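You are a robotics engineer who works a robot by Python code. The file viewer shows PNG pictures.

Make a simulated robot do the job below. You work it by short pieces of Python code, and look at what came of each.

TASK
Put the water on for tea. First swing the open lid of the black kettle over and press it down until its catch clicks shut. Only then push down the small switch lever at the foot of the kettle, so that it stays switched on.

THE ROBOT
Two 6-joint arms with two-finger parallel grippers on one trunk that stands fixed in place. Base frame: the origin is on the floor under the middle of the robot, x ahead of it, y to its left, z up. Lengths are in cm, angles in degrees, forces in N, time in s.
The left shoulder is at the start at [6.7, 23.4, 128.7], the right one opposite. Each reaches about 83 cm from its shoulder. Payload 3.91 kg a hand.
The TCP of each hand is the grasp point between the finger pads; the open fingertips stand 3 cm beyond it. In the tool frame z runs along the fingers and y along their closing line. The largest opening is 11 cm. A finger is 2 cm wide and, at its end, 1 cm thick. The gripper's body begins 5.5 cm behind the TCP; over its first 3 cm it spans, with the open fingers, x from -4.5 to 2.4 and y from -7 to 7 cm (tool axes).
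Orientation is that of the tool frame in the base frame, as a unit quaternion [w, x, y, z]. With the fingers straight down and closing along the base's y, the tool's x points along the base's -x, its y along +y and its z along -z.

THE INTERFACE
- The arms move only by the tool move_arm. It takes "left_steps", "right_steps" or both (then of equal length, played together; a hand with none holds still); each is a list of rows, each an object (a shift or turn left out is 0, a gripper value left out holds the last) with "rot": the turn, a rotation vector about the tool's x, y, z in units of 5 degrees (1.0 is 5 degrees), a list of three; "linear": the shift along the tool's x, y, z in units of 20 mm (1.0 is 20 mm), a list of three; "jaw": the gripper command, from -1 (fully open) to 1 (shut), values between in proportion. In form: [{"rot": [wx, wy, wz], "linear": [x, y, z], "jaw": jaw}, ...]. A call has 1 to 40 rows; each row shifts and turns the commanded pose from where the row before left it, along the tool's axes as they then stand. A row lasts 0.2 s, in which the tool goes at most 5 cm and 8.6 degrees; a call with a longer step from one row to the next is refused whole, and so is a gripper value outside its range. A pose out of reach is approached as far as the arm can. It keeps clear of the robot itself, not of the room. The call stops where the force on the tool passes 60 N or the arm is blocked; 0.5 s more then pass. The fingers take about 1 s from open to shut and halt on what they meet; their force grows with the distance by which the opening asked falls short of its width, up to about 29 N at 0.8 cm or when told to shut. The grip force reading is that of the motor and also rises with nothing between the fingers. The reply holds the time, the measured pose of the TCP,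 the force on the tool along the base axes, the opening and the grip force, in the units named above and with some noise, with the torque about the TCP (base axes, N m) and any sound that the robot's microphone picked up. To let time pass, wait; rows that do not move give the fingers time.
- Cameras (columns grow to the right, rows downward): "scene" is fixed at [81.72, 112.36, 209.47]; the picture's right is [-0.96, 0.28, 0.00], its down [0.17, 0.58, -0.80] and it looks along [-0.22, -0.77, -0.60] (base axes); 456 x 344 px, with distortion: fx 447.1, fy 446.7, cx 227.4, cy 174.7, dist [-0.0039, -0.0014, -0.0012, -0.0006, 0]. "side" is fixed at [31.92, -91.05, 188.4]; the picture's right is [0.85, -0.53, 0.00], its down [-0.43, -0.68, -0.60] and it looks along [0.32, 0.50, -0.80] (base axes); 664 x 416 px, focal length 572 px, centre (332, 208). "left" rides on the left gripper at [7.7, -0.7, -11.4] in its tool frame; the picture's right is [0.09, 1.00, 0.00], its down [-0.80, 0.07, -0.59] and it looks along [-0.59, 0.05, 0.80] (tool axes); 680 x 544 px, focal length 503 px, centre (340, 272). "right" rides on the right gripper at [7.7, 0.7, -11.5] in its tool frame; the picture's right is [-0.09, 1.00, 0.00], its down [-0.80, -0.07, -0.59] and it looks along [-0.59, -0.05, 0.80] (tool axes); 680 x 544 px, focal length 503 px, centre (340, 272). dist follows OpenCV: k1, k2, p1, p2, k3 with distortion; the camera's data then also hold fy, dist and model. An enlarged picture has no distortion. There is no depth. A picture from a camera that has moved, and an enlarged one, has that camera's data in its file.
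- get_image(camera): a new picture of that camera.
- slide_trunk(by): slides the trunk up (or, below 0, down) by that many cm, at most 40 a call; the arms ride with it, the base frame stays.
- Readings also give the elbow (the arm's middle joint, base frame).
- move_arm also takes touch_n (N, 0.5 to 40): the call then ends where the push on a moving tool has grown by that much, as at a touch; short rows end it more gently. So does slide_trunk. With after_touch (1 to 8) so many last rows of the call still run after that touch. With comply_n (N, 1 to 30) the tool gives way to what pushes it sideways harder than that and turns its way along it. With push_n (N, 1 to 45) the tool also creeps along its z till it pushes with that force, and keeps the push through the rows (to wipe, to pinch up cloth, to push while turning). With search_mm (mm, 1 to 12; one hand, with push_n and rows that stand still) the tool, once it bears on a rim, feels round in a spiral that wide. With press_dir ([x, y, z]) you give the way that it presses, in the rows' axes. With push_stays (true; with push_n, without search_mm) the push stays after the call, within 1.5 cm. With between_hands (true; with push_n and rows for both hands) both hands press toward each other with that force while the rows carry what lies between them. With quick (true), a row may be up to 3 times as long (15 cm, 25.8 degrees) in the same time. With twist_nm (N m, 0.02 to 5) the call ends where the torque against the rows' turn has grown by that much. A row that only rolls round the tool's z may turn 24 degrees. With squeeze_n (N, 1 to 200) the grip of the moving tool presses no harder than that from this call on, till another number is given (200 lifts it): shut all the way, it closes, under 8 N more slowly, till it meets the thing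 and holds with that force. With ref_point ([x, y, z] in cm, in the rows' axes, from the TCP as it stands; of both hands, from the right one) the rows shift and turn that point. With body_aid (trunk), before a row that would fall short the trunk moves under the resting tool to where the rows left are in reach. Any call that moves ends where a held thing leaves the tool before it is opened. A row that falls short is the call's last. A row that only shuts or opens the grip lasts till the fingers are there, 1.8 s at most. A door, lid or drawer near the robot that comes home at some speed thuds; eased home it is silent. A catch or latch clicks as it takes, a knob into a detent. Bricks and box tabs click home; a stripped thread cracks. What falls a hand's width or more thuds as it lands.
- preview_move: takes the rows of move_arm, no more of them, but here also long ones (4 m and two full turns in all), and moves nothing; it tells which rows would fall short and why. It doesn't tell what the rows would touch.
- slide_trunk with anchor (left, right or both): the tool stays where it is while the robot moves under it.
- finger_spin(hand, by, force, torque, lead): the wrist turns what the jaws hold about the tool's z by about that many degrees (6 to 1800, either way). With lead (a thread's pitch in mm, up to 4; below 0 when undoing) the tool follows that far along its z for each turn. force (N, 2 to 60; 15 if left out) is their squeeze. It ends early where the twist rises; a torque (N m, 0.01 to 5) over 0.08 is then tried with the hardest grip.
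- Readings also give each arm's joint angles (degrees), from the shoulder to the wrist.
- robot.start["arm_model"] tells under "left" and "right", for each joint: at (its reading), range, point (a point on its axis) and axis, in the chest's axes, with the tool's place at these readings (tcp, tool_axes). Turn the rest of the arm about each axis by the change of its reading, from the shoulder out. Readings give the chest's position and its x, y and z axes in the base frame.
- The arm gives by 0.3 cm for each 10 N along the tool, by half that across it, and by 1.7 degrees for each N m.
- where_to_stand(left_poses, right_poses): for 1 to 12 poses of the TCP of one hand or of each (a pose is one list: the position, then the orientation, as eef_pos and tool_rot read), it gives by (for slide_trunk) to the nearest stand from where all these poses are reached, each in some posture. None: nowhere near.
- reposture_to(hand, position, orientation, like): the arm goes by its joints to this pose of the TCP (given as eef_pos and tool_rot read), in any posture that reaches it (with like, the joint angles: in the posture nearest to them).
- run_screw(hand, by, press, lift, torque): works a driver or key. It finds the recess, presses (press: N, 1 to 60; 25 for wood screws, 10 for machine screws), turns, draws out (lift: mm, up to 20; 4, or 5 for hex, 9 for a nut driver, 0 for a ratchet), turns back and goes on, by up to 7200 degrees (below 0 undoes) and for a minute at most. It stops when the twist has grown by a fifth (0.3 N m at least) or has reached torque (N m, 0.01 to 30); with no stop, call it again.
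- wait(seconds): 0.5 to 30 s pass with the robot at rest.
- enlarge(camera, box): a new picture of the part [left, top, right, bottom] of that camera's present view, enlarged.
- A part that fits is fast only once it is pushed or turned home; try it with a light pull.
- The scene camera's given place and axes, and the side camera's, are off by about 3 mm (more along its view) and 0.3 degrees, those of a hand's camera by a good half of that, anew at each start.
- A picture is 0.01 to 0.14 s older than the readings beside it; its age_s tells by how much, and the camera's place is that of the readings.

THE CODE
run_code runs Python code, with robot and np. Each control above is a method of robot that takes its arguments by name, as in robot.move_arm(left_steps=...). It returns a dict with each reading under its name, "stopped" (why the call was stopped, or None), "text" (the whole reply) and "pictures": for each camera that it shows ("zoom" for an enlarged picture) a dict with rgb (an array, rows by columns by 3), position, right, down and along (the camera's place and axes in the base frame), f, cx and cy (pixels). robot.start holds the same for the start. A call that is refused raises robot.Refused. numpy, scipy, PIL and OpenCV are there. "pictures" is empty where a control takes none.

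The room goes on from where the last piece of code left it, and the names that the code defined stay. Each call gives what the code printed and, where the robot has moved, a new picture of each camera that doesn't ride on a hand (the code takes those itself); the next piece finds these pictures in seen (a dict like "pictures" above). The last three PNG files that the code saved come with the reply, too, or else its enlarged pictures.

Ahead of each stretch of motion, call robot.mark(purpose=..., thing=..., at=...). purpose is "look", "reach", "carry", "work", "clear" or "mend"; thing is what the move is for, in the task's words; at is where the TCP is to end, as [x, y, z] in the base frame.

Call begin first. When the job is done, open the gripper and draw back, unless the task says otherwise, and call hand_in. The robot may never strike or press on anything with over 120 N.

Request:
begin()

```text
The code runs in /workdir/runs/start0.
time_s: 0.0
left_eef_pos: [46.97, 64.05, 133.3]
left_tool_rot: [-0.001, 0.0, 1.0, 0.0]
left_force: [0.2, 0.3, 0.9]
left_moment: [-0.04, -0.01, 0.01]
left_finger_gap: 11.0
left_finger_force: 0.1
left_joint angles: [-45.7, 144.0, 0.0, 38.8, -21.3, 92.9, 142.6]
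left_elbow: [24.38, 45.8, 149.34]
right_eef_pos: [25.27, -35.13, 133.5]
right_tool_rot: [0.0, -0.002, 1.0, -0.001]
right_force: [-0.2, -0.7, -0.7]
right_moment: [0.0, -0.01, -0.02]
right_finger_gap: 11.01
right_finger_force: 0.1
right_joint angles: [45.8, 114.1, 0.0, 130.7, -40.9, 107.0, -129.6]
right_elbow: [6.48, -55.59, 142.68]
trunk travel left (down, up): [-77.7, 16.3]
chest position: [0.43, 0.01, 128.18]
chest axes: [[1.0, 0.0002, -0.0027], [-0.0002, 1.0, -0.0004], [0.0027, 0.0004, 1.0]]
at 0 s; pictures: scene, side
```

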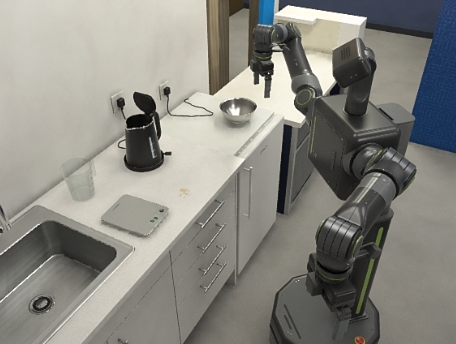

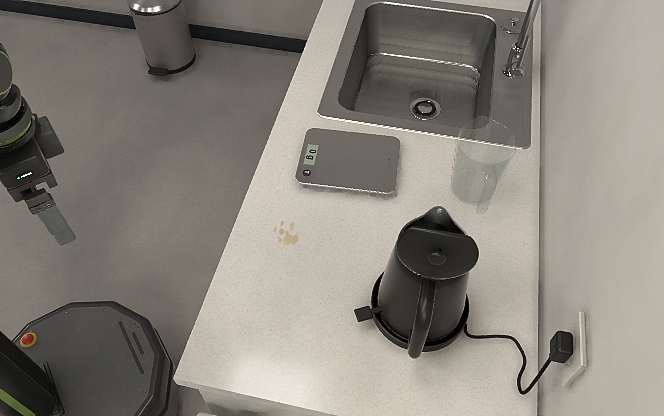

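```python
from PIL import Image
import json
print(robot.start.keys())
print(json.dumps(robot.start["arm_model"]))
for k,p in robot.start['pictures'].items():
    print(k,{a:b for a,b in p.items() if a!='rgb'})
a=robot.enlarge(camera='scene',box=[105,80,195,180])
b=robot.enlarge(camera='side',box=[335,195,505,375])
za=a['pictures']['zoom'];zb=b['pictures']['zoom']
for n,z in (('za',za),('zb',zb)):
    print({a:b for a,b in z.items() if a!='rgb'},z['rgb'].shape)
    Image.fromarray(z['rgb']).save(n+'.png')
```

```text
dict_keys(['stopped', 'text', 'time_s', 'left_eef_pos', 'left_tool_rot', 'left_force', 'left_moment', 'left_finger_gap', 'left_finger_force', 'left_joint angles', 'left_elbow', 'right_eef_pos', 'right_tool_rot', 'right_force', 'right_moment', 'right_finger_gap', 'right_finger_force', 'right_joint angles', 'right_elbow', 'trunk travel left (down, up)', 'chest position', 'chest axes', 'pictures', 'arm_model'])
{"left": {"at": [-45.67, 144.02, 0.0, 38.75, -21.26, 92.9, 142.63], "range": [[-66.0, 170.0], [-23.0, 147.0], [0.0, 0.0], [2.0, 144.0], [-164.0, 164.0], [-115.0, 115.0], [-172.0, 172.0]], "point": [[7.65, 16.45, 0.04], [6.41, 23.32, 0.55], [11.19, 29.99, 7.1], [23.75, 45.9, 21.02], [30.59, 52.04, 23.38], [46.24, 63.99, 24.45], [46.26, 64.0, 18.95]], "axis": [[0.0007, -0.9688, -0.2477], [0.7007, 0.1772, -0.6911], [0.0, 0.0, 0.0], [-0.5494, 0.752, -0.3642], [-0.7936, -0.606, -0.0543], [-0.6068, 0.7948, -0.0023], [-0.0043, -0.0004, 1.0]], "slides": [false, false, false, false, false, false, false], "tcp": [46.32, 64.0, 5.45], "tool_axes": [[-1.0, 0.0002, -0.0043], [0.0002, 1.0, 0.0004], [0.0043, 0.0004, -1.0]]}, "right": {"at": [45.75, 114.07, 0.0, 130.69, -40.89, 106.98, -129.58], "range": [[-66.0, 170.0], [-23.0, 147.0], [0.0, 0.0], [2.0, 144.0], [-164.0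, 164.0], [-115.0, 115.0], [-172.0, 172.0]], "point": [[7.65, -16.55, 0.03], [8.89, -23.42, 0.54], [7.61, -33.14, 4.3], [6.01, -55.47, 14.45], [12.37, -49.79, 18.63], [24.34, -35.24, 24.44], [24.37, -35.25, 18.94]], "axis": [[-0.0007, -0.969, 0.2471], [-0.6959, -0.177, -0.696], [0.0, 0.0, 0.0], [-0.7077, 0.3339, 0.6227], [0.6073, 0.7378, 0.2946], [-0.7713, 0.6364, -0.0039], [0.0047, -0.0004, -1.0]], "slides": [false, false, false, false, false, false, false], "tcp": [24.43, -35.25, 5.44], "tool_axes": [[-1.0, -0.0009, -0.0047], [-0.0009, 1.0, -0.0004], [0.0047, -0.0004, -1.0]]}}
scene {'position': array([ 81.72, 112.36, 209.47]), 'right': array([-0.961 ,  0.2766,  0.    ]), 'down': array([ 0.1667,  0.5791, -0.798 ]), 'along': array([-0.2208, -0.7669, -0.6027]), 'f': 447.1, 'cx': 227.4, 'cy': 174.7, 'fy': 446.7, 'dist': array([-0.0039, -0.0014, -0.0012, -0.0006,  0.    ]), 'model': 'radial', 'age_s': 0.044}
right {'position': array([ 17.54, -34.62, 144.78]), 'right': array([ 8.640e-02,  9.962e-01, -9.000e-04]), 'down': array([ 0.8019, -0.0689,  0.5935]), 'along': array([ 0.5912, -0.052 , -0.8049]), 'f': 502.7, 'cx': 340.0, 'cy': 272.0, 'age_s': 0.026}
left {'position': array([ 39.44,  63.52, 144.75]), 'right': array([-0.0868,  0.9962,  0.0021]), 'down': array([0.801 , 0.0685, 0.5947]), 'along': array([ 0.5923,  0.0533, -0.8039]), 'f': 502.7, 'cx': 340.0, 'cy': 272.0, 'age_s': 0.049}
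side {'position': array([ 31.92, -91.05, 188.4 ]), 'right': array([ 0.8455, -0.5341,  0.    ]), 'down': array([-0.4291, -0.6794, -0.5952]), 'along': array([ 0.3179,  0.5032, -0.8036]), 'f': 571.5, 'cx': 332.0, 'cy': 208.0, 'age_s': 0.017}
{'position': array([ 81.72, 112.36, 209.47]), 'right': array([-0.961 ,  0.2766,  0.    ]), 'down': array([ 0.1667,  0.5791, -0.798 ]), 'along': array([-0.2208, -0.7669, -0.6027]), 'f': 1549.8, 'cx': 496.2, 'cy': 328.2, 'age_s': 0.044} (347, 456, 3)
{'position': array([ 31.92, -91.05, 188.4 ]), 'right': array([ 0.8455, -0.5341,  0.    ]), 'down': array([-0.4291, -0.6794, -0.5952]), 'along': array([ 0.3179,  0.5032, -0.8036]), 'f': 1320.7, 'cx': 128.6, 'cy': 30.0, 'age_s': 0.017} (416, 664, 3)
at 0 s; pictures: za.png, zb.png
```

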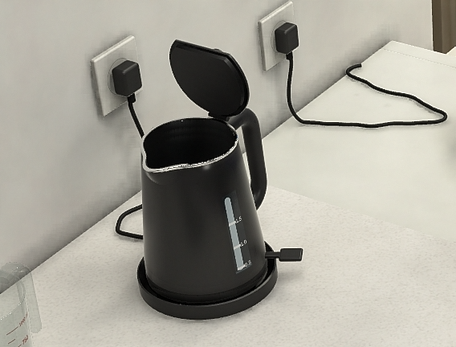

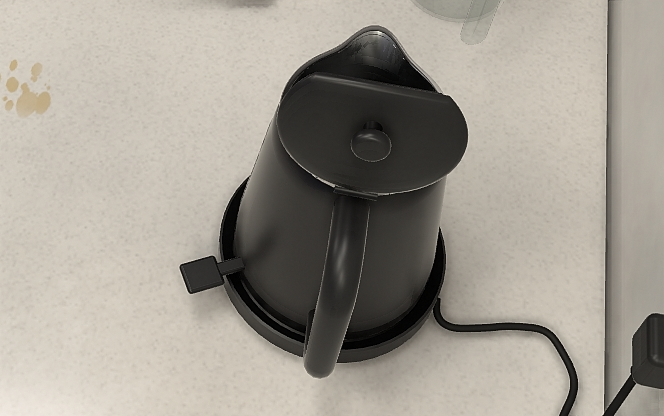

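```python
import cv2
P={}
def zoom(name,cam,box,scale=2,gamma=0.6):
    z=robot.enlarge(camera=cam,box=box)['pictures']['zoom']
    P[name]=z
    save(name,z,scale,gamma)
    print(name,z['f'],z['cx'],z['cy'],z['rgb'].shape)
    return z
def save(name,z,scale=1,gamma=0.6):
    im=(255*(z['rgb']/255.)**gamma).astype(np.uint8)
    if scale!=1: im=cv2.resize(im,None,fx=scale,fy=scale,interpolation=cv2.INTER_CUBIC)
    Image.fromarray(im).save(name+'.png')
zoom('s1','scene',[112,84,180,136])
zoom('d1','side',[375,200,500,300])
r=robot.get_image(camera='right')['pictures']['right'];P['r0']=r;save('r0',r,1,0.8)
```

```text
s1 2978.7 769.8 604.3 (347, 456, 3)
d1 2377.3 -106.9 33.3 (416, 664, 3)
at 0 s; pictures: s1.png, d1.png, r0.png
```

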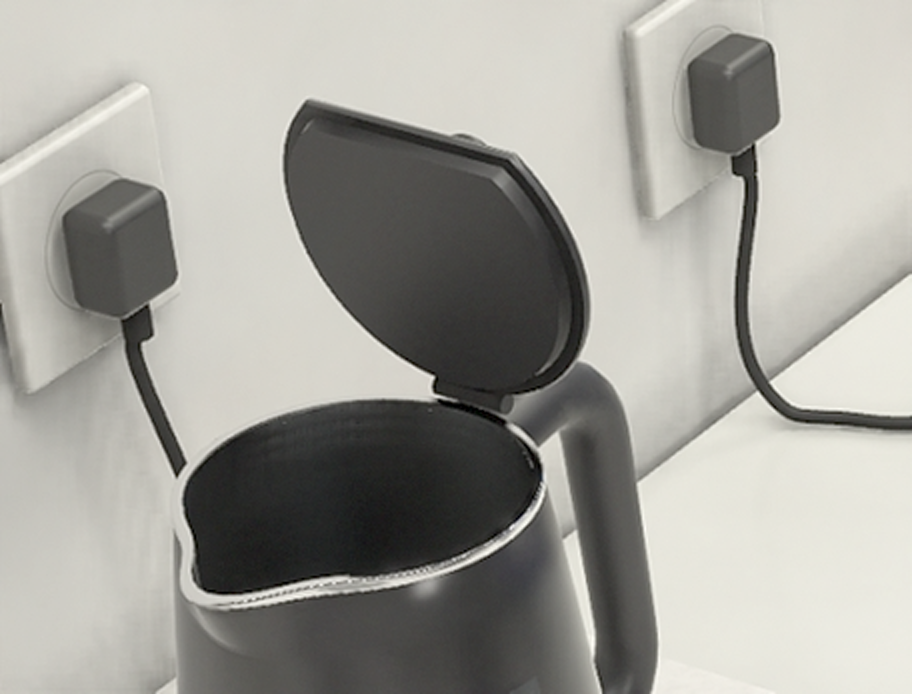

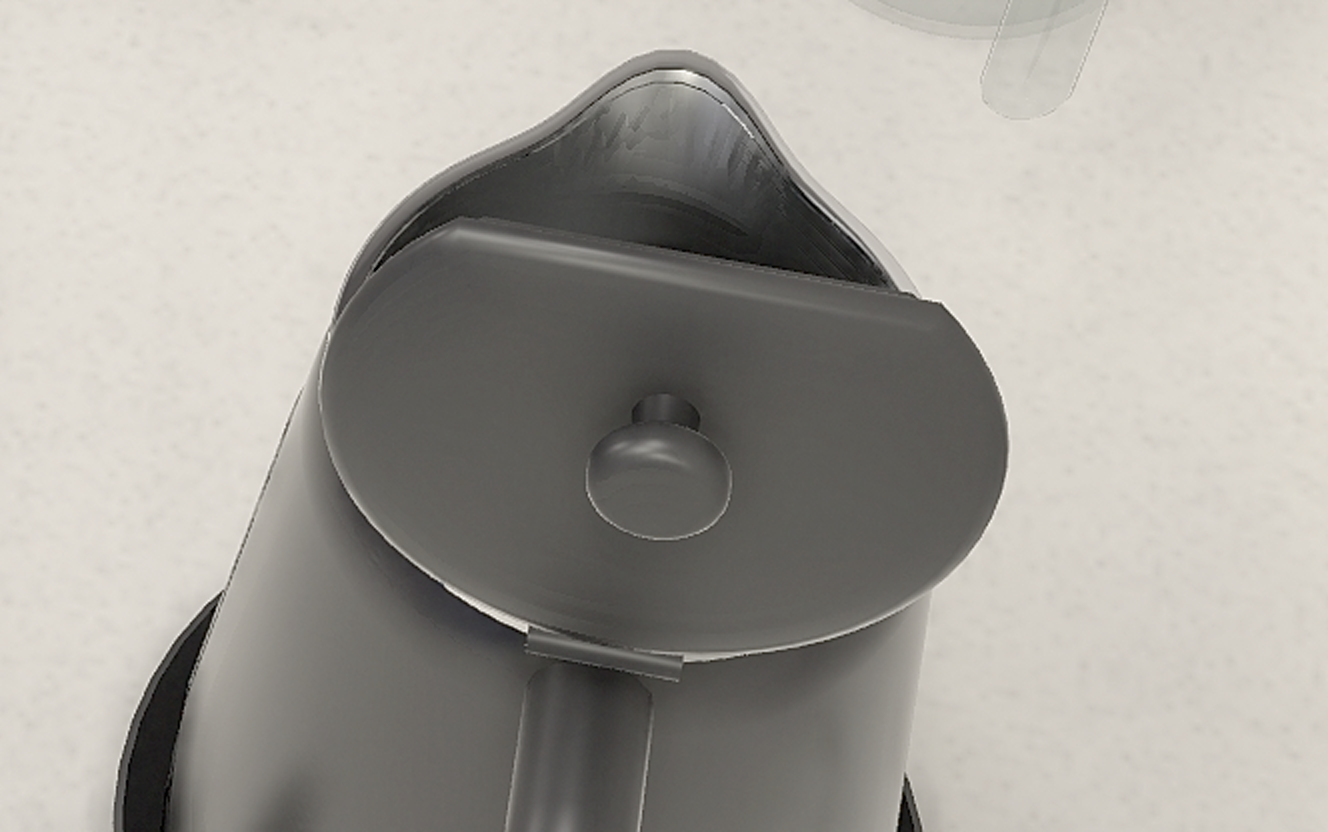

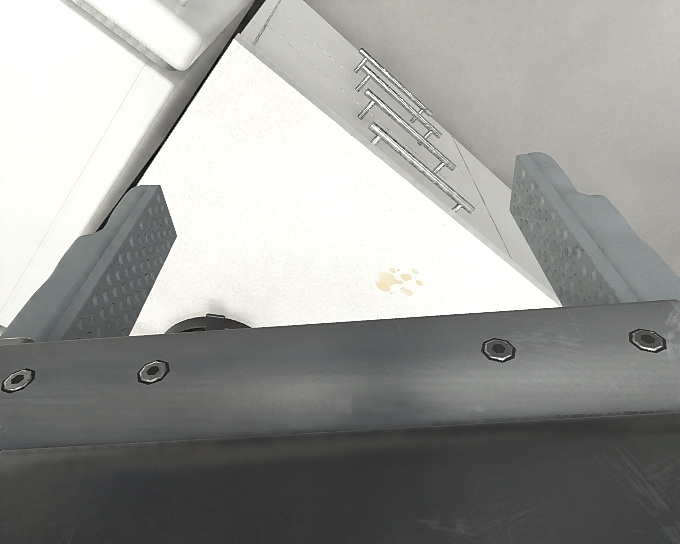

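```python
zoom('s2','scene',[120,130,188,180])
zoom('d2','side',[340,280,450,360])
def ray(p,uv,scale=1):
    u=(uv[0]+0.5)/scale-0.5; v=(uv[1]+0.5)/scale-0.5
    d=np.array(p['along'])+np.array(p['right'])*(u-p['cx'])/p['f']+np.array(p['down'])*(v-p['cy'])/p.get('fy',p['f'])
    return np.array(p['position'],float),d/np.linalg.norm(d)
def tri(*rays):
    A=np.zeros((3,3));b=np.zeros(3)
    for o,d in rays:
        M=np.eye(3)-np.outer(d,d);A+=M;b+=M@o
    x=np.linalg.solve(A,b)
    return x.round(2),[round(float(np.linalg.norm(np.cross(x-o,d))),2) for o,d in rays]
def proj(p,X,scale=1):
    d=np.array(X,float)-p['position'];z=d@p['along']
    return (np.array([p['cx']+p['f']*(d@p['right'])/z,p['cy']+p.get('fy',p['f'])*(d@p['down'])/z])+0.5)*scale-0.5
P['za']=za;P['zb']=zb
for n,s,d in [('lid corner near',(515,154),(462,219)),('lid corner far',(308,99),(941,303)),('hinge near',(507,404),(528,638)),('hinge far',(436,385),(683,668)),('spout',(195,600),(677,55))]:
    print(n,tri(ray(P['s1'],s,2),ray(P['d1'],d,2)))
print('switch',tri(ray(za,(291,253)),ray(zb,(201,274))))
```

```text
s2 2999.3 720.1 305.5 (347, 456, 3)
d2 2971.7 4.4 -374.4 (416, 664, 3)
lid corner near (array([ 65.71, -58.92, 123.22]), [0.16, 0.16])
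lid corner far (array([ 71.44, -64.48, 123.21]), [0.22, 0.22])
hinge near (array([ 66.55, -61.86, 112.83]), [0.23, 0.23])
hinge far (array([ 68.59, -63.84, 112.78]), [0.25, 0.25])
spout (array([ 77.52, -52.73, 112.45]), [0.36, 0.36])
switch (array([ 61.05, -55.64,  95.49]), [0.14, 0.14])
at 0 s; pictures: s2.png, d2.png
```

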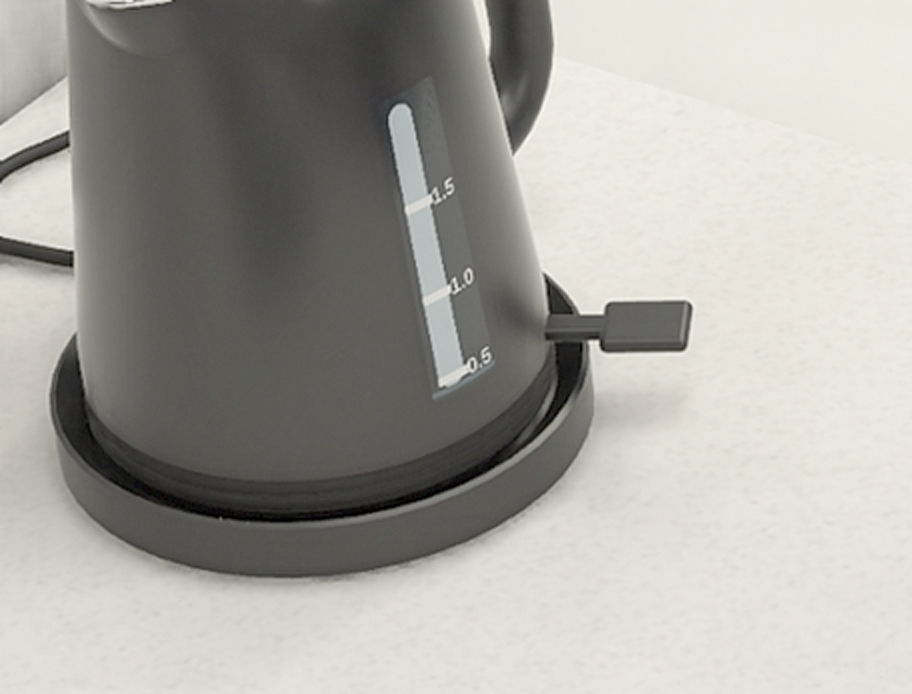

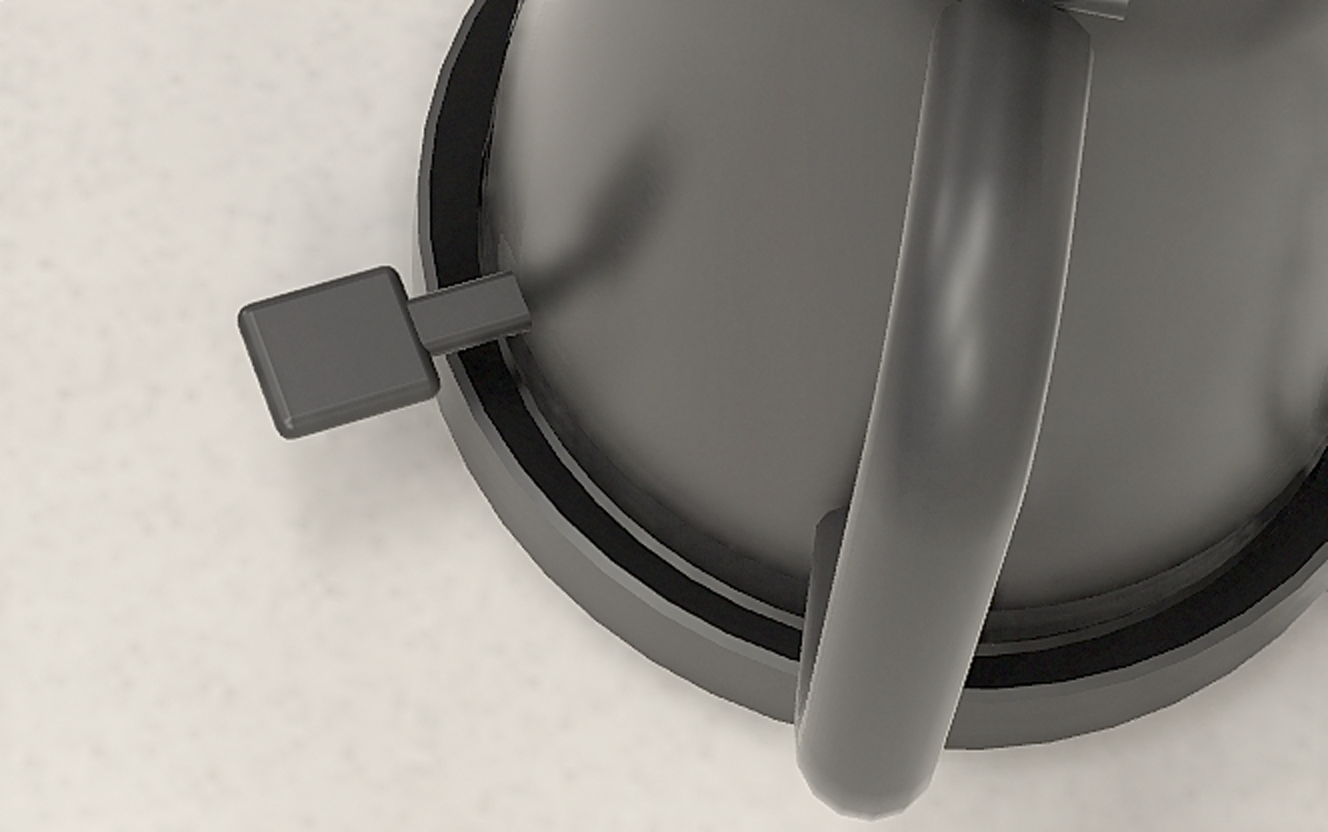

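```python
from scipy.spatial.transform import Rotation as Rot, Slerp
H=np.array([67.57,-62.85,112.8]); A=np.array([0.716,-0.698,0]);A/=np.linalg.norm(A);Z=np.array([0,0,1.]);U=np.cross(Z,A)
def loc(X): d=np.array(X)-H; return np.array([d@A,d@U,d@Z]).round(2)
def plane(r,p0,n): o,d=r; return o+d*((p0-o)@n)/(d@n)
th=np.radians(81);L=U*np.cos(th)+Z*np.sin(th);N=-U*np.sin(th)+Z*np.cos(th)
for h in (0.3,0.6,1.0):
    x=plane(ray(P['d1'],(665,414),2),H+h*N,N);print('stem base',h,(x-H)@A,(x-H)@L)
for h in (1.5,2.0,2.5):
    x=plane(ray(P['d1'],(659,481),2),H+h*N,N);print('knob',h,(x-H)@A,(x-H)@L,proj(P['s1'],x,2), 'dia',146/2/P['d1']['f']*((x-P['d1']['position'])@P['d1']['along']))
for n,s,d in [('outer,+y',(684,344),(243,312)),('outer,-y',(689,303),(288,427)),('inner,+y',(602,343),(388,270)),('inner,-y',(608,305),(434,384)),('root',(549,323),(522,295))]:
    print(n,tri(ray(P['s2'],s,2),ray(P['d2'],d,2)))
S=robot.start['pictures']
print('stain',tri(ray(S['scene'],(184,190.5)),ray(S['side'],(290,239)),ray(P['r0'],(387,283))))
def q2R(q): return Rot.from_quat([q[1],q[2],q[3],q[0]])
def R2q(R): x,y,z,w=R.as_quat(); return [w,x,y,z]
def ori(az,tilt):
    return Rot.from_euler('z',az,degrees=True)*Rot.from_euler('y',-tilt,degrees=True)*Rot.from_matrix(np.diag([-1,1,-1.]))
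def rows(p,R,poses,jaw=None):
    out=[];p=np.array(p,float)
    for p2,R2 in poses:
        r={'linear':(R.inv().apply(p2-p)/2).tolist(),'rot':(np.degrees((R.inv()*R2).as_rotvec())/5).tolist()}
        if jaw is not None:r['jaw']=jaw
        out.append(r);p,R=np.array(p2,float),R2
    return out
def cur(r): return np.array(r['right_eef_pos'],float),q2R(r['right_tool_rot'])
AZ=np.degrees(np.arctan2(A[1],A[0]))
RL=ori(AZ,42);zl=RL.apply([0,0,1]);print(AZ,RL.as_matrix().round(2))
p0,R0=cur(robot.start)
pre=H-1.5*A-4*U+9.2*Z-3*zl
end=H-1.5*A+9*U+1*Z-3*zl
RS=ori(-20,40);sw=np.array([61,-55.6,95.5])-3*RS.apply([0,0,1])
print(robot.preview_move(right_steps=rows(p0,R0,[(pre,RL),(end,RL),(sw+[-2,0,20],RS),(sw,RS)]))['text'])
print(robot.where_to_stand(right_poses=[list(pre)+R2q(RL),list(end)+R2q(RL),list(sw)+R2q(RS)])['text'])
```

```text
stem base 0.3 -0.2060010663833102 6.713453350814064
stem base 0.6 -0.2361683632235212 7.039436670301865
stem base 1.0 -0.2763914256771323 7.474081096285597
knob 1.5 -0.155969821583224 6.336944597435888 [470.47567021 214.44293467] dia 2.480862641588395
knob 2.0 -0.20780472932307942 6.8955687887687676 [477.22307937 192.02013845] dia 2.458247467866456
knob 2.5 -0.2596396370629552 7.454192980101644 [483.97846198 169.57084512] dia 2.435632294144517
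outer,+y (array([ 60.1 , -54.14,  95.34]), [0.09, 0.09])
outer,-y (array([ 59.52, -56.38,  95.44]), [0.09, 0.09])
inner,+y (array([ 62.7 , -54.85,  95.4 ]), [0.14, 0.14])
inner,-y (array([ 62.13, -57.04,  95.4 ]), [0.13, 0.13])
root (array([ 64.29, -56.48,  95.45]), [0.07, 0.07])
stain (array([ 58.98, -32.17,  91.44]), [0.08, 0.21, 0.23])
-44.27067303512749 [[-0.53  0.7   0.48]
 [ 0.52  0.72 -0.47]
 [-0.67 -0.   -0.74]]
right hand would fall short: row 1, 2 (row 1: the arm can't take that pose from this posture; short by 44.9 cm and 57.0 degrees; another posture of the arm reaches the last pose; with body_aid the robot looks for a place from which the rows are in reach)
by: 0.0
at 0 s; pictures: scene, side
```

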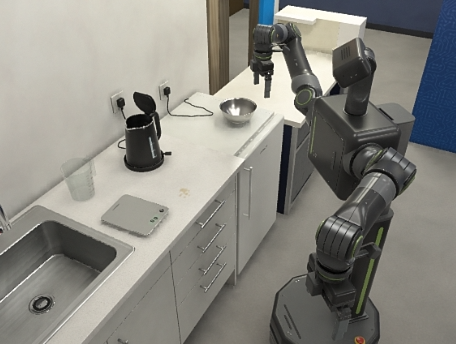

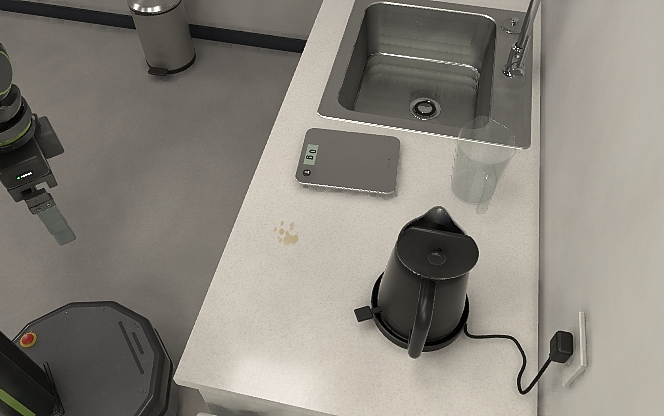

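```python
from scipy.optimize import least_squares
M=robot.start['arm_model']['right']
CP=np.array(robot.start['chest position']);CA=np.array(robot.start['chest axes']).T
def fk(q):
    p=np.array(M['tcp']);R=Rot.from_matrix(np.array(M['tool_axes']).T)
    for i in range(6,-1,-1):
        r=Rot.from_rotvec(np.array(M['axis'][i])*np.radians(q[i]-M['at'][i]));c=np.array(M['point'][i])
        p=c+r.apply(p-c);R=r*R
    return p,R
OFF=p0-fk(M['at'])[0]
print(OFF)
idx=[0,1,3,4,5,6]
def ik(p,R,q0,dz=0):
    def f(x):
        q=np.zeros(7);q[idx]=x;pp,RR=fk(q)
        return np.r_[pp+OFF+[0,0,dz]-p,30*(RR*R.inv()).as_rotvec()]
    s=least_squares(f,np.array(q0)[idx]);q=np.zeros(7);q[idx]=s.x
    return q,np.linalg.norm(s.fun)
def interp(pa,Ra,pb,Rb,n):
    sl=Slerp([0,1],Rot.concatenate([Ra,Rb]))
    return [(pa+(pb-pa)*t,sl(t)) for t in np.linspace(0,1,n+1)[1:]]
def trace(poses,q,every=1,dz=0):
    for i,(p,R) in enumerate(poses):
        q,e=ik(p,R,q,dz)
        if i%every==every-1: print(i,p.round(1),q.round(0),round(e,2))
    return q
q=trace(interp(p0,R0,pre,RL,20)+interp(pre,RL,end,RL,6)+interp(end,RL,sw+[-2,0,20],RS,6)+interp(sw+[-2,0,20],RS,sw,RS,6),M['at'],2)
```

```text
[8.4000e-01 1.2000e-01 1.2806e+02]
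1 [ 29.  -37.9 132.6] [  44.  107.    0.  127.  -52.  111. -127.] 0.33
3 [ 32.7 -40.8 131.6] [  38.  107.    0.  123.  -62.  107. -131.] 0.48
5 [ 36.4 -43.6 130.7] [  32.  107.    0.  119.  -70.  103. -133.] 0.23
7 [ 40.1 -46.4 129.8] [  35.   97.    0.  115.  -83.  109. -132.] 0.0
9 [ 43.8 -49.2 128.9] [  37.   88.    0.  110.  -96.  113. -134.] 0.0
11 [ 47.5 -52.  127.9] [  39.   81.    0.  104. -109.  114. -138.] 0.0
13 [ 51.2 -54.8 127. ] [  41.   75.    0.   98. -122.  112. -142.] 0.0
15 [ 54.9 -57.6 126.1] [  43.   69.    0.   91. -133.  108. -146.] 0.0
17 [ 58.6 -60.5 125.2] [  46.   64.    0.   82. -144.  102. -149.] 0.0
19 [ 62.3 -63.3 124.2] [  50.   60.    0.   72. -153.   94. -150.] 0.0
21 [ 65.3 -60.2 121.5] [  51.   53.    0.   71. -160.   93. -149.] 0.0
23 [ 68.3 -57.1 118.8] [  53.   46.    0.   68. -166.   91. -148.] 0.0
25 [ 71.3 -54.  116. ] [  55.   40.    0.   63. -172.   87. -147.] 0.0
27 [ 66.6 -54.3 116.6] [  46.   47.    0.   78. -159.   92. -150.] 0.0
29 [ 61.9 -54.6 117.2] [  37.   57.    0.   89. -144.   91. -150.] 0.0
31 [ 57.2 -54.9 117.8] [  27.   69.    0.   97. -127.   84. -150.] 0.0
33 [ 57.9 -54.9 111.1] [  22.   63.    0.   95. -133.   79. -151.] 0.0
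35 [ 58.5 -54.9 104.5] [  18.   56.    0.   92. -140.   73. -154.] 0.0
37 [ 59.2 -54.9  97.8] [  17.   49.    0.   85. -145.   66. -158.] 0.0
at 0 s; pictures: none, as the robot has not moved
```

```python
for az,tilt in [(-14,45),(-14,52),(0,50),(-25,48)]:
    RL=ori(az,tilt);zl=RL.apply([0,0,1])
    pre=H-1.5*A-4*U+9.2*Z-3*zl
    end=H-1.5*A+9*U+1*Z-3*zl
    RS=ori(-14,45);sw=np.array([61,-55.6,95.5])-3*RS.apply([0,0,1])
    print(az,tilt)
    path=interp(p0,R0,pre,RL,18)+interp(pre,RL,end,RL,6)+interp(end,RL,sw+[-2,0,20],RS,6)+interp(sw+[-2,0,20],RS,sw,RS,6)
    trace(path,M['at'],3)
    print(robot.preview_move(right_steps=rows(p0,R0,path))['text'])
```

```text
-14 45
2 [ 31.3 -40.  131.9] [  40.  107.    0.  124.  -58.  108. -135.] 1.17
5 [ 37.4 -44.8 130.4] [  29.  107.    0.  115.  -71.   98. -145.] 1.49
8 [ 43.5 -49.6 128.8] [  20.  107.    0.  107.  -79.   85. -153.] 0.71
11 [ 49.5 -54.5 127.2] [  27.   91.    0.   98.  -97.   89. -158.] 0.0
14 [ 55.6 -59.3 125.7] [  35.   79.    0.   86. -111.   87. -167.] 0.0
17 [ 61.6 -64.2 124.1] [  42.   70.    0.   70. -122.   78. -177.] 0.0
20 [ 66.2 -59.5 120. ] [  44.   60.    0.   70. -133.   77. -174.] 0.0
23 [ 70.7 -54.8 115.9] [  47.   49.    0.   67. -143.   75. -174.] 0.0
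26 [ 63.8 -55.  116.8] [  35.   59.    0.   85. -134.   78. -164.] 0.0
29 [ 56.9 -55.1 117.6] [  21.   74.    0.   99. -122.   72. -153.] 0.0
32 [ 57.9 -55.1 107.6] [  15.   63.    0.   95. -133.   65. -156.] 0.0
35 [ 58.9 -55.1  97.6] [  13.   51.    0.   86. -141.   57. -163.] 0.0
right hand would fall short: row 1, 2, 3, 4, 5, 6, 7, 8, 9, 10, 12, 14, 30 (row 1: the arm can't take that pose from this posture; short by 1.3 cm and 1.0 degrees; another posture of the arm reaches the last pose; with body_aid the robot looks for a place from which the rows are in reach)
-14 52
2 [ 31.3 -40.  131.9] [  40.  107.    0.  124.  -58.  107. -134.] 1.41
5 [ 37.3 -44.8 130.3] [  30.  107.    0.  116.  -72.   97. -144.] 2.09
8 [ 43.3 -49.6 128.7] [  20.  107.    0.  108.  -81.   83. -151.] 1.69
11 [ 49.4 -54.4 127.1] [  10.  107.    0.  101.  -86.   65. -156.] 0.1
14 [ 55.4 -59.3 125.5] [ -24.  130.    0.   87.  -55.   26. -172.] 0.0
17 [ 61.4 -64.1 123.8] [ -48.  141.    0.   70.   20.   15. -233.] 0.0
20 [ 65.9 -59.4 119.7] [ -58.  151.    0.   69.   58.   12. -259.] 0.0
23 [ 70.5 -54.8 115.6] [ -67.  162.    0.   64.   81.   13. -270.] 0.0
26 [ 63.7 -54.9 116.6] [ -54.  153.    0.   81.   89.    7. -290.] 0.0
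29 [ 56.9 -55.1 117.6] [ -40.  139.    0.   95.  266.    6. -480.] 0.0
32 [ 57.9 -55.1 107.6] [ -62.  150.    0.   90.  314.  -15. -519.] 0.0
35 [ 58.9 -55.1  97.6] [ -82.  161.    0.   79.  314.  -27. -506.] 0.0
right hand would fall short: row 1, 2, 3, 4, 5, 6, 7, 8, 9, 10, 11, 12, 13, 14, 15, 16, 17, 18, 23, 24, 29, 30, 31, 32, 33, 34, 35, 36 (row 1: the arm can't take that pose from this posture; short by 1.5 cm and 2.0 degrees; another posture of the arm reaches the last pose; with body_aid the robot looks for a place from which the rows are in reach)
0 50
2 [ 31.3 -40.1 131.9] [  40.  107.    0.  123.  -58.  107. -137.] 1.61
5 [ 37.3 -45.  130.3] [  29.  107.    0.  114.  -70.   97. -150.] 2.38
8 [ 43.3 -49.9 128.7] [  19.  107.    0.  105.  -76.   82. -161.] 1.94
11 [ 49.4 -54.8 127.1] [   9.  107.    0.   96.  -77.   65. -172.] 0.17
14 [ 55.4 -59.7 125.5] [ -28.  130.    0.   80.  -26.   31. -209.] 0.0
17 [ 61.4 -64.7 123.9] [ -55.  140.    0.   58.   33.   35. -252.] 0.0
20 [ 65.9 -60.  119.8] [ -63.  150.    0.   59.   51.   31. -260.] 0.0
23 [ 70.5 -55.4 115.7] [ -71.  159.    0.   55.   64.   29. -263.] 0.0
26 [ 63.7 -55.2 116.7] [ -55.  151.    0.   78.   63.   13. -271.] 0.0
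29 [ 56.9 -55.1 117.6] [ -40.  139.    0.   95.   86.   -6. -301.] 0.0
32 [ 57.9 -55.1 107.6] [ -62.  150.    0.   90.  314.  -15. -519.] 0.0
35 [ 58.9 -55.1  97.6] [ -82.  161.    0.   79.  314.  -27. -506.] 0.0
right hand would fall short: row 1, 2, 3, 4, 5, 6, 7, 8, 9, 10, 11, 12, 13, 14, 15, 16, 17, 18, 24, 28, 30, 31, 32, 33, 34, 35, 36 (row 1: joint 5 at its end (1 is at the shoulder); short by 1.7 cm and 2.0 degrees; another posture of the arm reaches the last pose; with body_aid the robot looks for a place from which the rows are in reach)
-25 48
2 [ 31.3 -39.9 131.9] [  40.  107.    0.  124.  -58.  108. -133.] 1.04
5 [ 37.4 -44.7 130.3] [  30.  107.    0.  117.  -73.   99. -140.] 1.31
8 [ 43.5 -49.4 128.8] [  20.  107.    0.  110.  -83.   85. -145.] 0.54
11 [ 49.5 -54.2 127.2] [  -5.  124.    0.  100.  -75.   52. -149.] 0.0
14 [ 55.6 -59.  125.6] [ -27.  136.    0.   87.  -60.   28. -156.] 0.0
17 [ 61.7 -63.7 124. ] [ -48.  145.    0.   70.  -21.   14. -182.] 0.0
20 [ 66.2 -59.1 119.9] [ -57.  155.    0.   68.    1.    9. -191.] 0.0
23 [ 70.8 -54.4 115.8] [ -67.  165.    0.   62.   16.    8. -196.] 0.0
26 [ 63.8 -54.8 116.7] [ -54.  155.    0.   81.   58.    2. -254.] 0.0
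29 [ 56.9 -55.1 117.6] [ -40.  139.    0.   95.   86.   -6. -301.] 0.0
32 [ 57.9 -55.1 107.6] [ -62.  150.    0.   90.  314.  -15. -519.] 0.0
35 [ 58.9 -55.1  97.6] [ -82.  161.    0.   79.  314.  -27. -506.] 0.0
right hand would fall short: row 1, 2, 3, 4, 6, 8 (row 1: joint 5 at its end (1 is at the shoulder); short by 1.4 cm and 2.0 degrees; another posture of the arm reaches the last pose; with body_aid the robot looks for a place from which the rows are in reach)
at 0 s; pictures: scene, side
```

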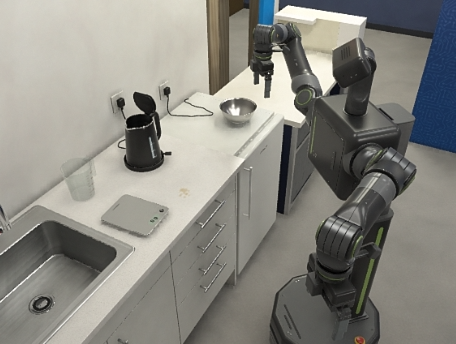

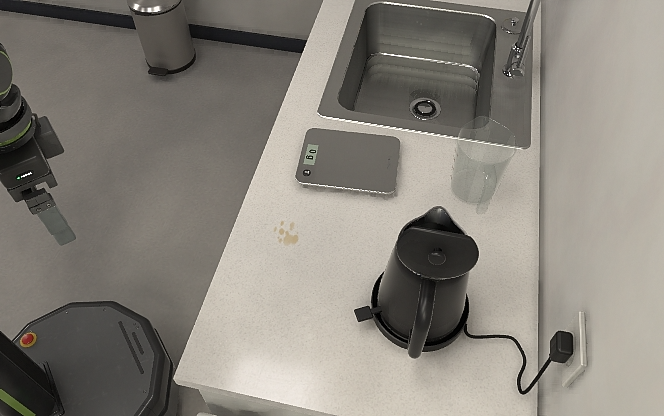

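```python
RL=ori(-28,44);zl=RL.apply([0,0,1])
pre=H-2.5*A-5*U+9.5*Z-3*zl
end=H-1.5*A+9*U+0.5*Z-3*zl
RS=ori(-18,42);sw=np.array([61,-55.6,94.5])-3*RS.apply([0,0,1])
qg,e=ik(pre,RL,[46,65,0,70,-137,86,-163]);print(pre,qg,e)
q0=np.array(M['at'])
n=20
ts=np.linspace(0,1,n+1)[1:];ts=0.5*ts+0.5*(3*ts**2-2*ts**3)
pth=[(fk(q0+(qg-q0)*t)[0]+OFF,fk(q0+(qg-q0)*t)[1]) for t in ts]
for p,R in pth: print(p.round(1),R.apply([0,0,1]).round(2),loc(p+R.apply([0,0,3])))
rest=interp(pre,RL,end,RL,6)+interp(end,RL,sw+[-2,0,20],RS,6)+interp(sw+[-2,0,20],RS,sw,RS,6)
trace(rest,qg,3)
print(robot.preview_move(right_steps=rows(p0,R0,pth+rest))['text'])
```

```text
[ 60.44958955 -63.70676141 124.4580194 ] [  41.74732792   68.60418512    0.           76.50669184 -133.48007462
   84.26845938 -160.05531785] 4.2766901981812256e-14
[ 26.7 -35.5 133.8] [ 0.05  0.01 -1.  ] [-48.3   -8.82  17.98]
[ 28.4 -36.  134.1] [ 0.1   0.03 -0.99] [-46.64  -7.81  18.35]
[ 30.4 -36.6 134.6] [ 0.16  0.05 -0.99] [-44.65  -6.7   18.8 ]
[ 32.7 -37.5 135. ] [ 0.23  0.07 -0.97] [-42.37  -5.55  19.31]
[ 35.1 -38.5 135.5] [ 0.3   0.08 -0.95] [-39.82  -4.43  19.85]
[ 37.6 -39.7 136. ] [ 0.36  0.09 -0.93] [-37.02  -3.39  20.38]
[ 40.2 -41.2 136.3] [ 0.43  0.09 -0.9 ] [-34.02  -2.5   20.83]
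[ 42.8 -42.9 136.6] [ 0.49  0.09 -0.87] [-30.85  -1.79  21.15]
[ 45.3 -44.7 136.6] [ 0.54  0.07 -0.84] [-27.59  -1.3   21.28]
[ 47.7 -46.8 136.4] [ 0.59  0.05 -0.81] [-24.29  -1.03  21.17]
[ 49.9 -48.9 135.9] [ 0.63  0.02 -0.78] [-21.03  -0.98  20.78]
[ 52.  -51.1 135.2] [ 0.65 -0.02 -0.76] [-17.89  -1.14  20.1 ]
[ 53.8 -53.3 134.2] [ 0.67 -0.06 -0.74] [-14.93  -1.46  19.14]
[ 55.4 -55.4 132.9] [ 0.68 -0.11 -0.73] [-12.22  -1.91  17.94]
[ 56.8 -57.3 131.5] [ 0.68 -0.15 -0.72] [-9.8  -2.45 16.55]
[ 57.9 -59.1 130. ] [ 0.67 -0.19 -0.71] [-7.7  -3.02 15.04]
[ 58.8 -60.6 128.4] [ 0.66 -0.24 -0.71] [-5.93 -3.59 13.5 ]
[ 59.5 -61.9 127. ] [ 0.64 -0.27 -0.72] [-4.48 -4.13 12.01]
[ 60.1 -62.9 125.6] [ 0.63 -0.3  -0.72] [-3.35 -4.61 10.65]
[ 60.4 -63.7 124.5] [ 0.61 -0.33 -0.72] [-2.5 -5.   9.5]
2 [ 65.7 -59.  120. ] [  45.   56.    0.   74. -146.   84. -159.] 0.0
5 [ 70.9 -54.4 115.5] [  49.   45.    0.   68. -158.   80. -160.] 0.0
8 [ 64.  -54.7 116.1] [  37.   55.    0.   85. -143.   85. -156.] 0.0
11 [ 57.1 -55.  116.7] [  24.   70.    0.   98. -126.   79. -150.] 0.0
14 [ 58.1 -55.  106.7] [  17.   60.    0.   94. -136.   71. -154.] 0.0
17 [ 59.1 -55.   96.7] [  15.   49.    0.   85. -145.   61. -160.] 0.0
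every row is in reach
at 0 s; pictures: scene, side
```

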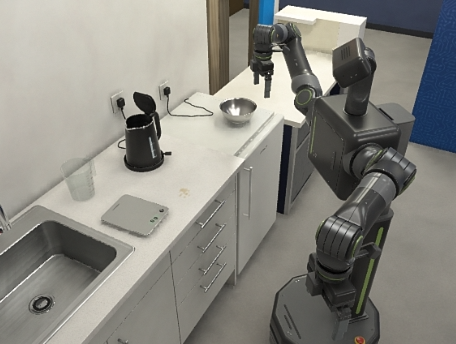

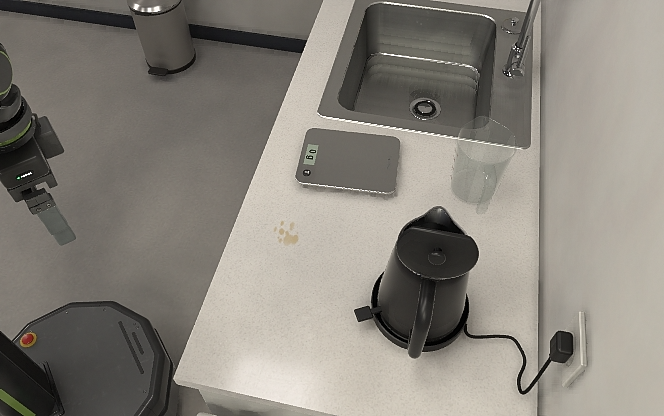

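```python
pre=H-2.7*A-3.5*U+9.3*Z-3*zl
qg,e=ik(pre,RL,qg)
pth=[(fk(q0+(qg-q0)*t)[0]+OFF,fk(q0+(qg-q0)*t)[1]) for t in ts]
st=rows(p0,R0,pth,jaw=1)
pv=robot.preview_move(right_steps=st)['text'];print(pv)
if 'every row' in pv:
    robot.mark(purpose='reach',thing='open lid of the black kettle',at=pre.tolist())
    r=robot.move_arm(right_steps=st);print(r['text'],pre)
    P['r1']=robot.get_image(camera='right')['pictures']['right'];save('r1',P['r1'],2,0.7)
    zoom('d3','side',[335,195,505,375],1)
    zoom('s3','scene',[105,70,195,180],2)
```

```text
every row is in reach
time_s: 5.0
left_eef_pos: [47.07, 64.05, 133.31]
left_tool_rot: [-0.001, 0.0, 1.0, 0.0]
left_force: [0.4, 0.2, 0.4]
left_moment: [0.0, 0.02, 0.02]
left_finger_gap: 11.0
left_finger_force: 0.1
left_joint angles: [-45.3, 143.9, 0.0, 38.9, -21.5, 93.0, 142.6]
left_elbow: [23.99, 46.14, 149.23]
right_eef_pos: [61.13, -62.7, 124.06]
right_tool_rot: [0.361, 0.226, 0.9, -0.089]
right_force: [0.2, 0.4, -0.9]
right_moment: [0.0, 0.0, -0.01]
right_finger_gap: 0.03
right_finger_force: 22.0
right_joint angles: [42.8, 67.1, 0.0, 77.3, -135.1, 85.5, -159.0]
right_elbow: [25.11, -53.8, 121.86]
right joints allow a turn about the tool's z of: [330.0, -10.0]
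trunk travel left (down, up): [-77.7, 16.3]
chest position: [0.4, -0.13, 128.03]
chest axes: [[1.0, 0.0, -0.0041], [0.0, 1.0, 0.0001], [0.0041, -0.0001, 1.0]] [ 61.35345283 -62.49307645 124.2580194 ]
d3 1320.7 128.6 30.0 (416, 664, 3)
s3 1409.1 471.8 329.9 (347, 456, 3)
at 5 s; pictures: scene, side, r1.png, d3.png, s3.png
```

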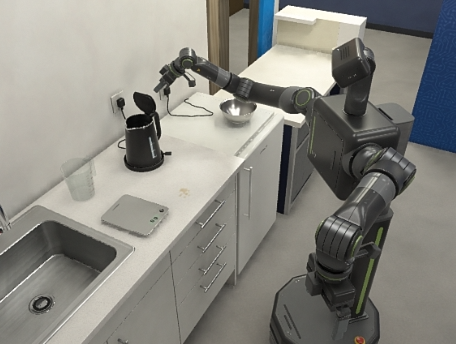

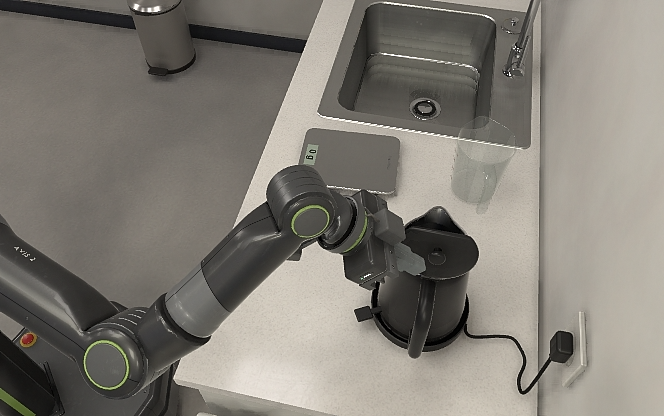

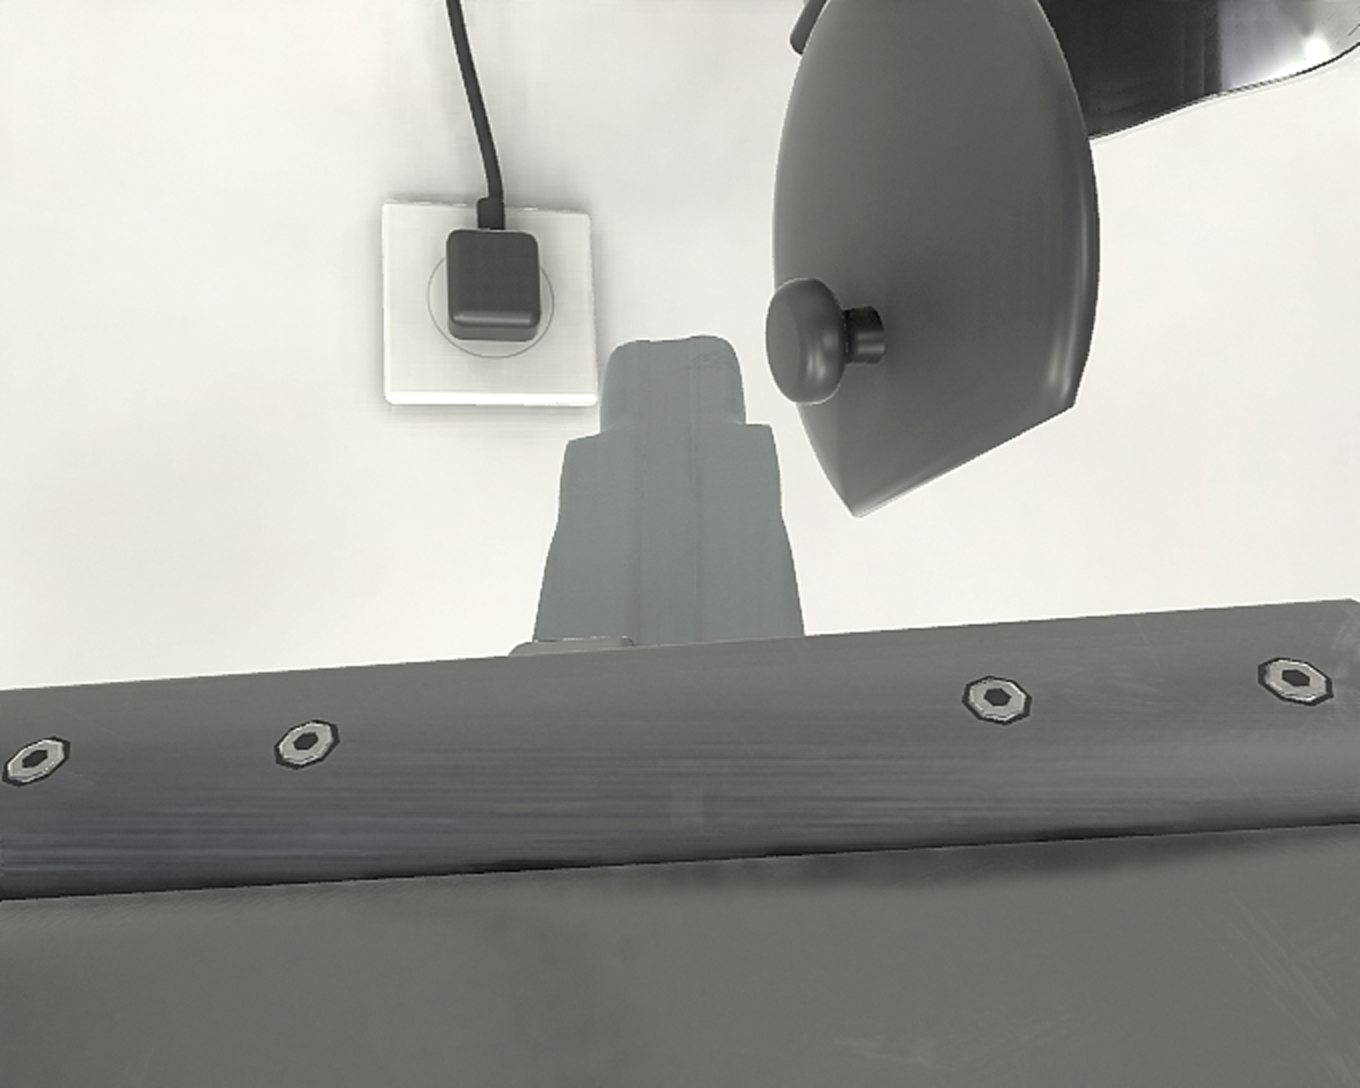

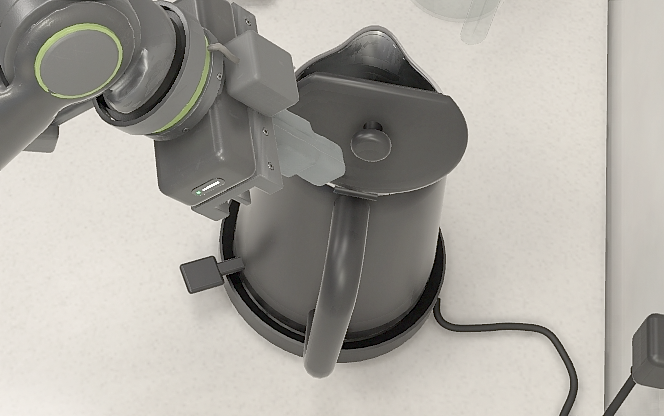

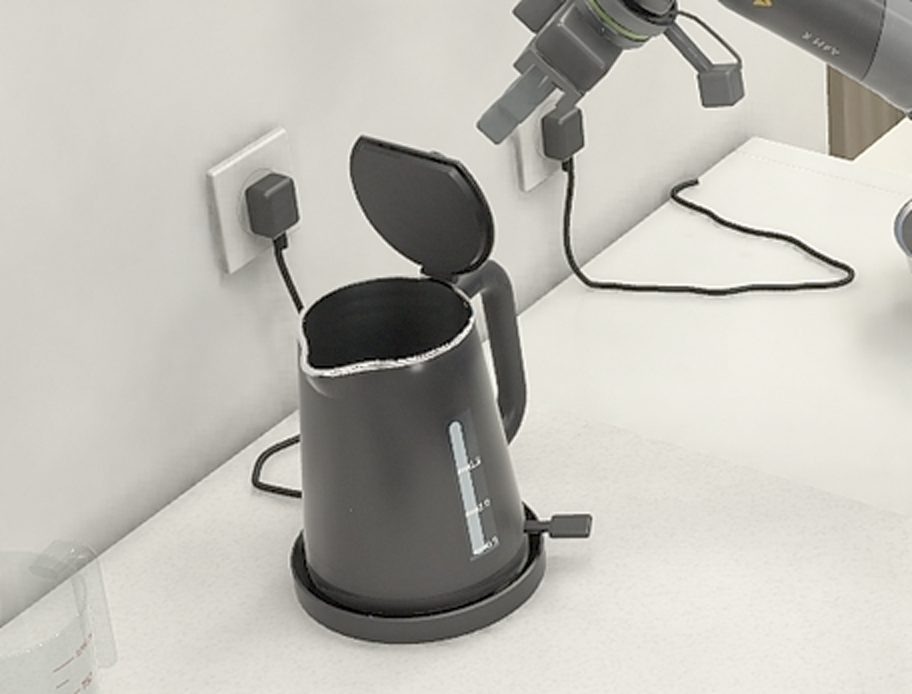

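```python
for n,rs in [('near',[('s1',(515,154)),('d1',(462,219)),('r1',(1073,406))]),('far',[('s1',(308,99)),('d1',(941,303)),('r1',(858,516))]),('knob',[('d1',(659,481)),('r1',(807,341))]),('stem',[('d1',(665,414)),('r1',(872,335))])]:
    x,e=tri(*[ray(P[k],uv,2) for k,uv in rs]);print(n,x,e,loc(x),(x-H)@L,(x-H)@N)
p,R=cur(r)
for t in [(1,-1,3),(1,1,3),(-1,0,3)]:
    X=p+R.apply(t);print(t,loc(X),proj(P['r1'],X,2),proj(P['d3'],X,1),proj(P['s3'],X,2))
```

```text
near [ 65.77 -58.65 122.98] [0.41, 0.14, 0.4] [-4.22  1.75 10.18] 10.328571942646537 -0.13686295244812102
far [ 71.5  -64.39 122.97] [0.39, 0.15, 0.28] [ 3.89  1.64 10.17] 10.301439129789301 -0.029477646388386854
knob [ 66.85 -63.28 119.98] [0.1, 0.1] [-0.22 -0.81  7.18] 6.964812662041595 1.9237176359745773
stem [ 67.8  -62.26 119.85] [0.07, 0.07] [-0.25  0.58  7.05] 7.054407350166768 0.5270201193224104
(1, -1, 3) [-3.15 -4.97  8.4 ] [618.45809118 336.53979051] [316.72634325 182.95580161] [509.75248193 147.45570663]
(1, 1, 3) [-3.7  -3.04  8.4 ] [746.73395674 325.82694644] [311.43381457 153.5153178 ] [500.04779463 160.54542965]
(-1, 0, 3) [-2.03 -3.61  9.78] [692.98119519 441.92101636] [341.49704707 154.44411179] [482.77986008 133.49829494]
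at 5 s; pictures: none, as the robot has not moved
```

```python
cvec=RL.apply([1,0,3])
def tcp(a,u,z): return H+a*A+u*U+z*Z-cvec
pth=[(tcp(-3.35,u,8.4),RL) for u in (-2.8,-1.4,-0.2)]+[(tcp(-3.3,8.4*np.cos(t),8.4*np.sin(t)),RL) for t in np.radians(np.linspace(84,14,11))]
p,R=cur(r)
st=rows(p,R,pth)
pv=robot.preview_move(right_steps=st)['text'];print(pv)
if 'every row' in pv:
    robot.mark(purpose='work',thing='open lid of the black kettle',at=pth[-1][0].tolist())
    r=robot.move_arm(right_steps=st);print(r['text'],pth[-1][0])
    P['r2']=robot.get_image(camera='right')['pictures']['right'];save('r2',P['r2'],2,0.7)
    zoom('d4','side',[335,195,505,375],1)
    zoom('s4','scene',[105,80,195,180],2)
```

```text
every row is in reach
time_s: 8.2
left_eef_pos: [47.16, 64.24, 133.24]
left_tool_rot: [-0.001, 0.0, 1.0, 0.0]
left_force: [-0.1, 0.1, 0.3]
left_moment: [-0.02, 0.02, -0.01]
left_finger_gap: 11.0
left_finger_force: 0.1
left_joint angles: [-45.1, 143.8, 0.0, 39.1, -21.7, 92.9, 142.7]
left_elbow: [24.04, 46.04, 148.98]
right_eef_pos: [69.62, -53.96, 117.85]
right_tool_rot: [0.366, 0.224, 0.898, -0.095]
right_force: [-0.3, 0.2, 1.0]
right_moment: [0.01, -0.01, -0.01]
right_finger_gap: 0.03
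right_finger_force: 21.9
right_joint angles: [49.0, 46.8, 0.0, 73.0, -156.4, 84.7, -158.1]
right_elbow: [32.94, -46.01, 116.05]
right joints allow a turn about the tool's z of: [330.0, -10.0]
trunk travel left (down, up): [-77.7, 16.3]
chest position: [0.54, 0.04, 128.2]
chest axes: [[1.0, 0.0, -0.0045], [0.0, 1.0, -0.0003], [0.0045, 0.0003, 1.0]]
heard: click [ 69.6915693  -54.06962611 117.68482169]
d4 1320.7 128.6 30.0 (416, 664, 3)
s4 1549.8 496.2 328.2 (347, 456, 3)
at 8 s; pictures: scene, side, r2.png, d4.png, s4.png
```

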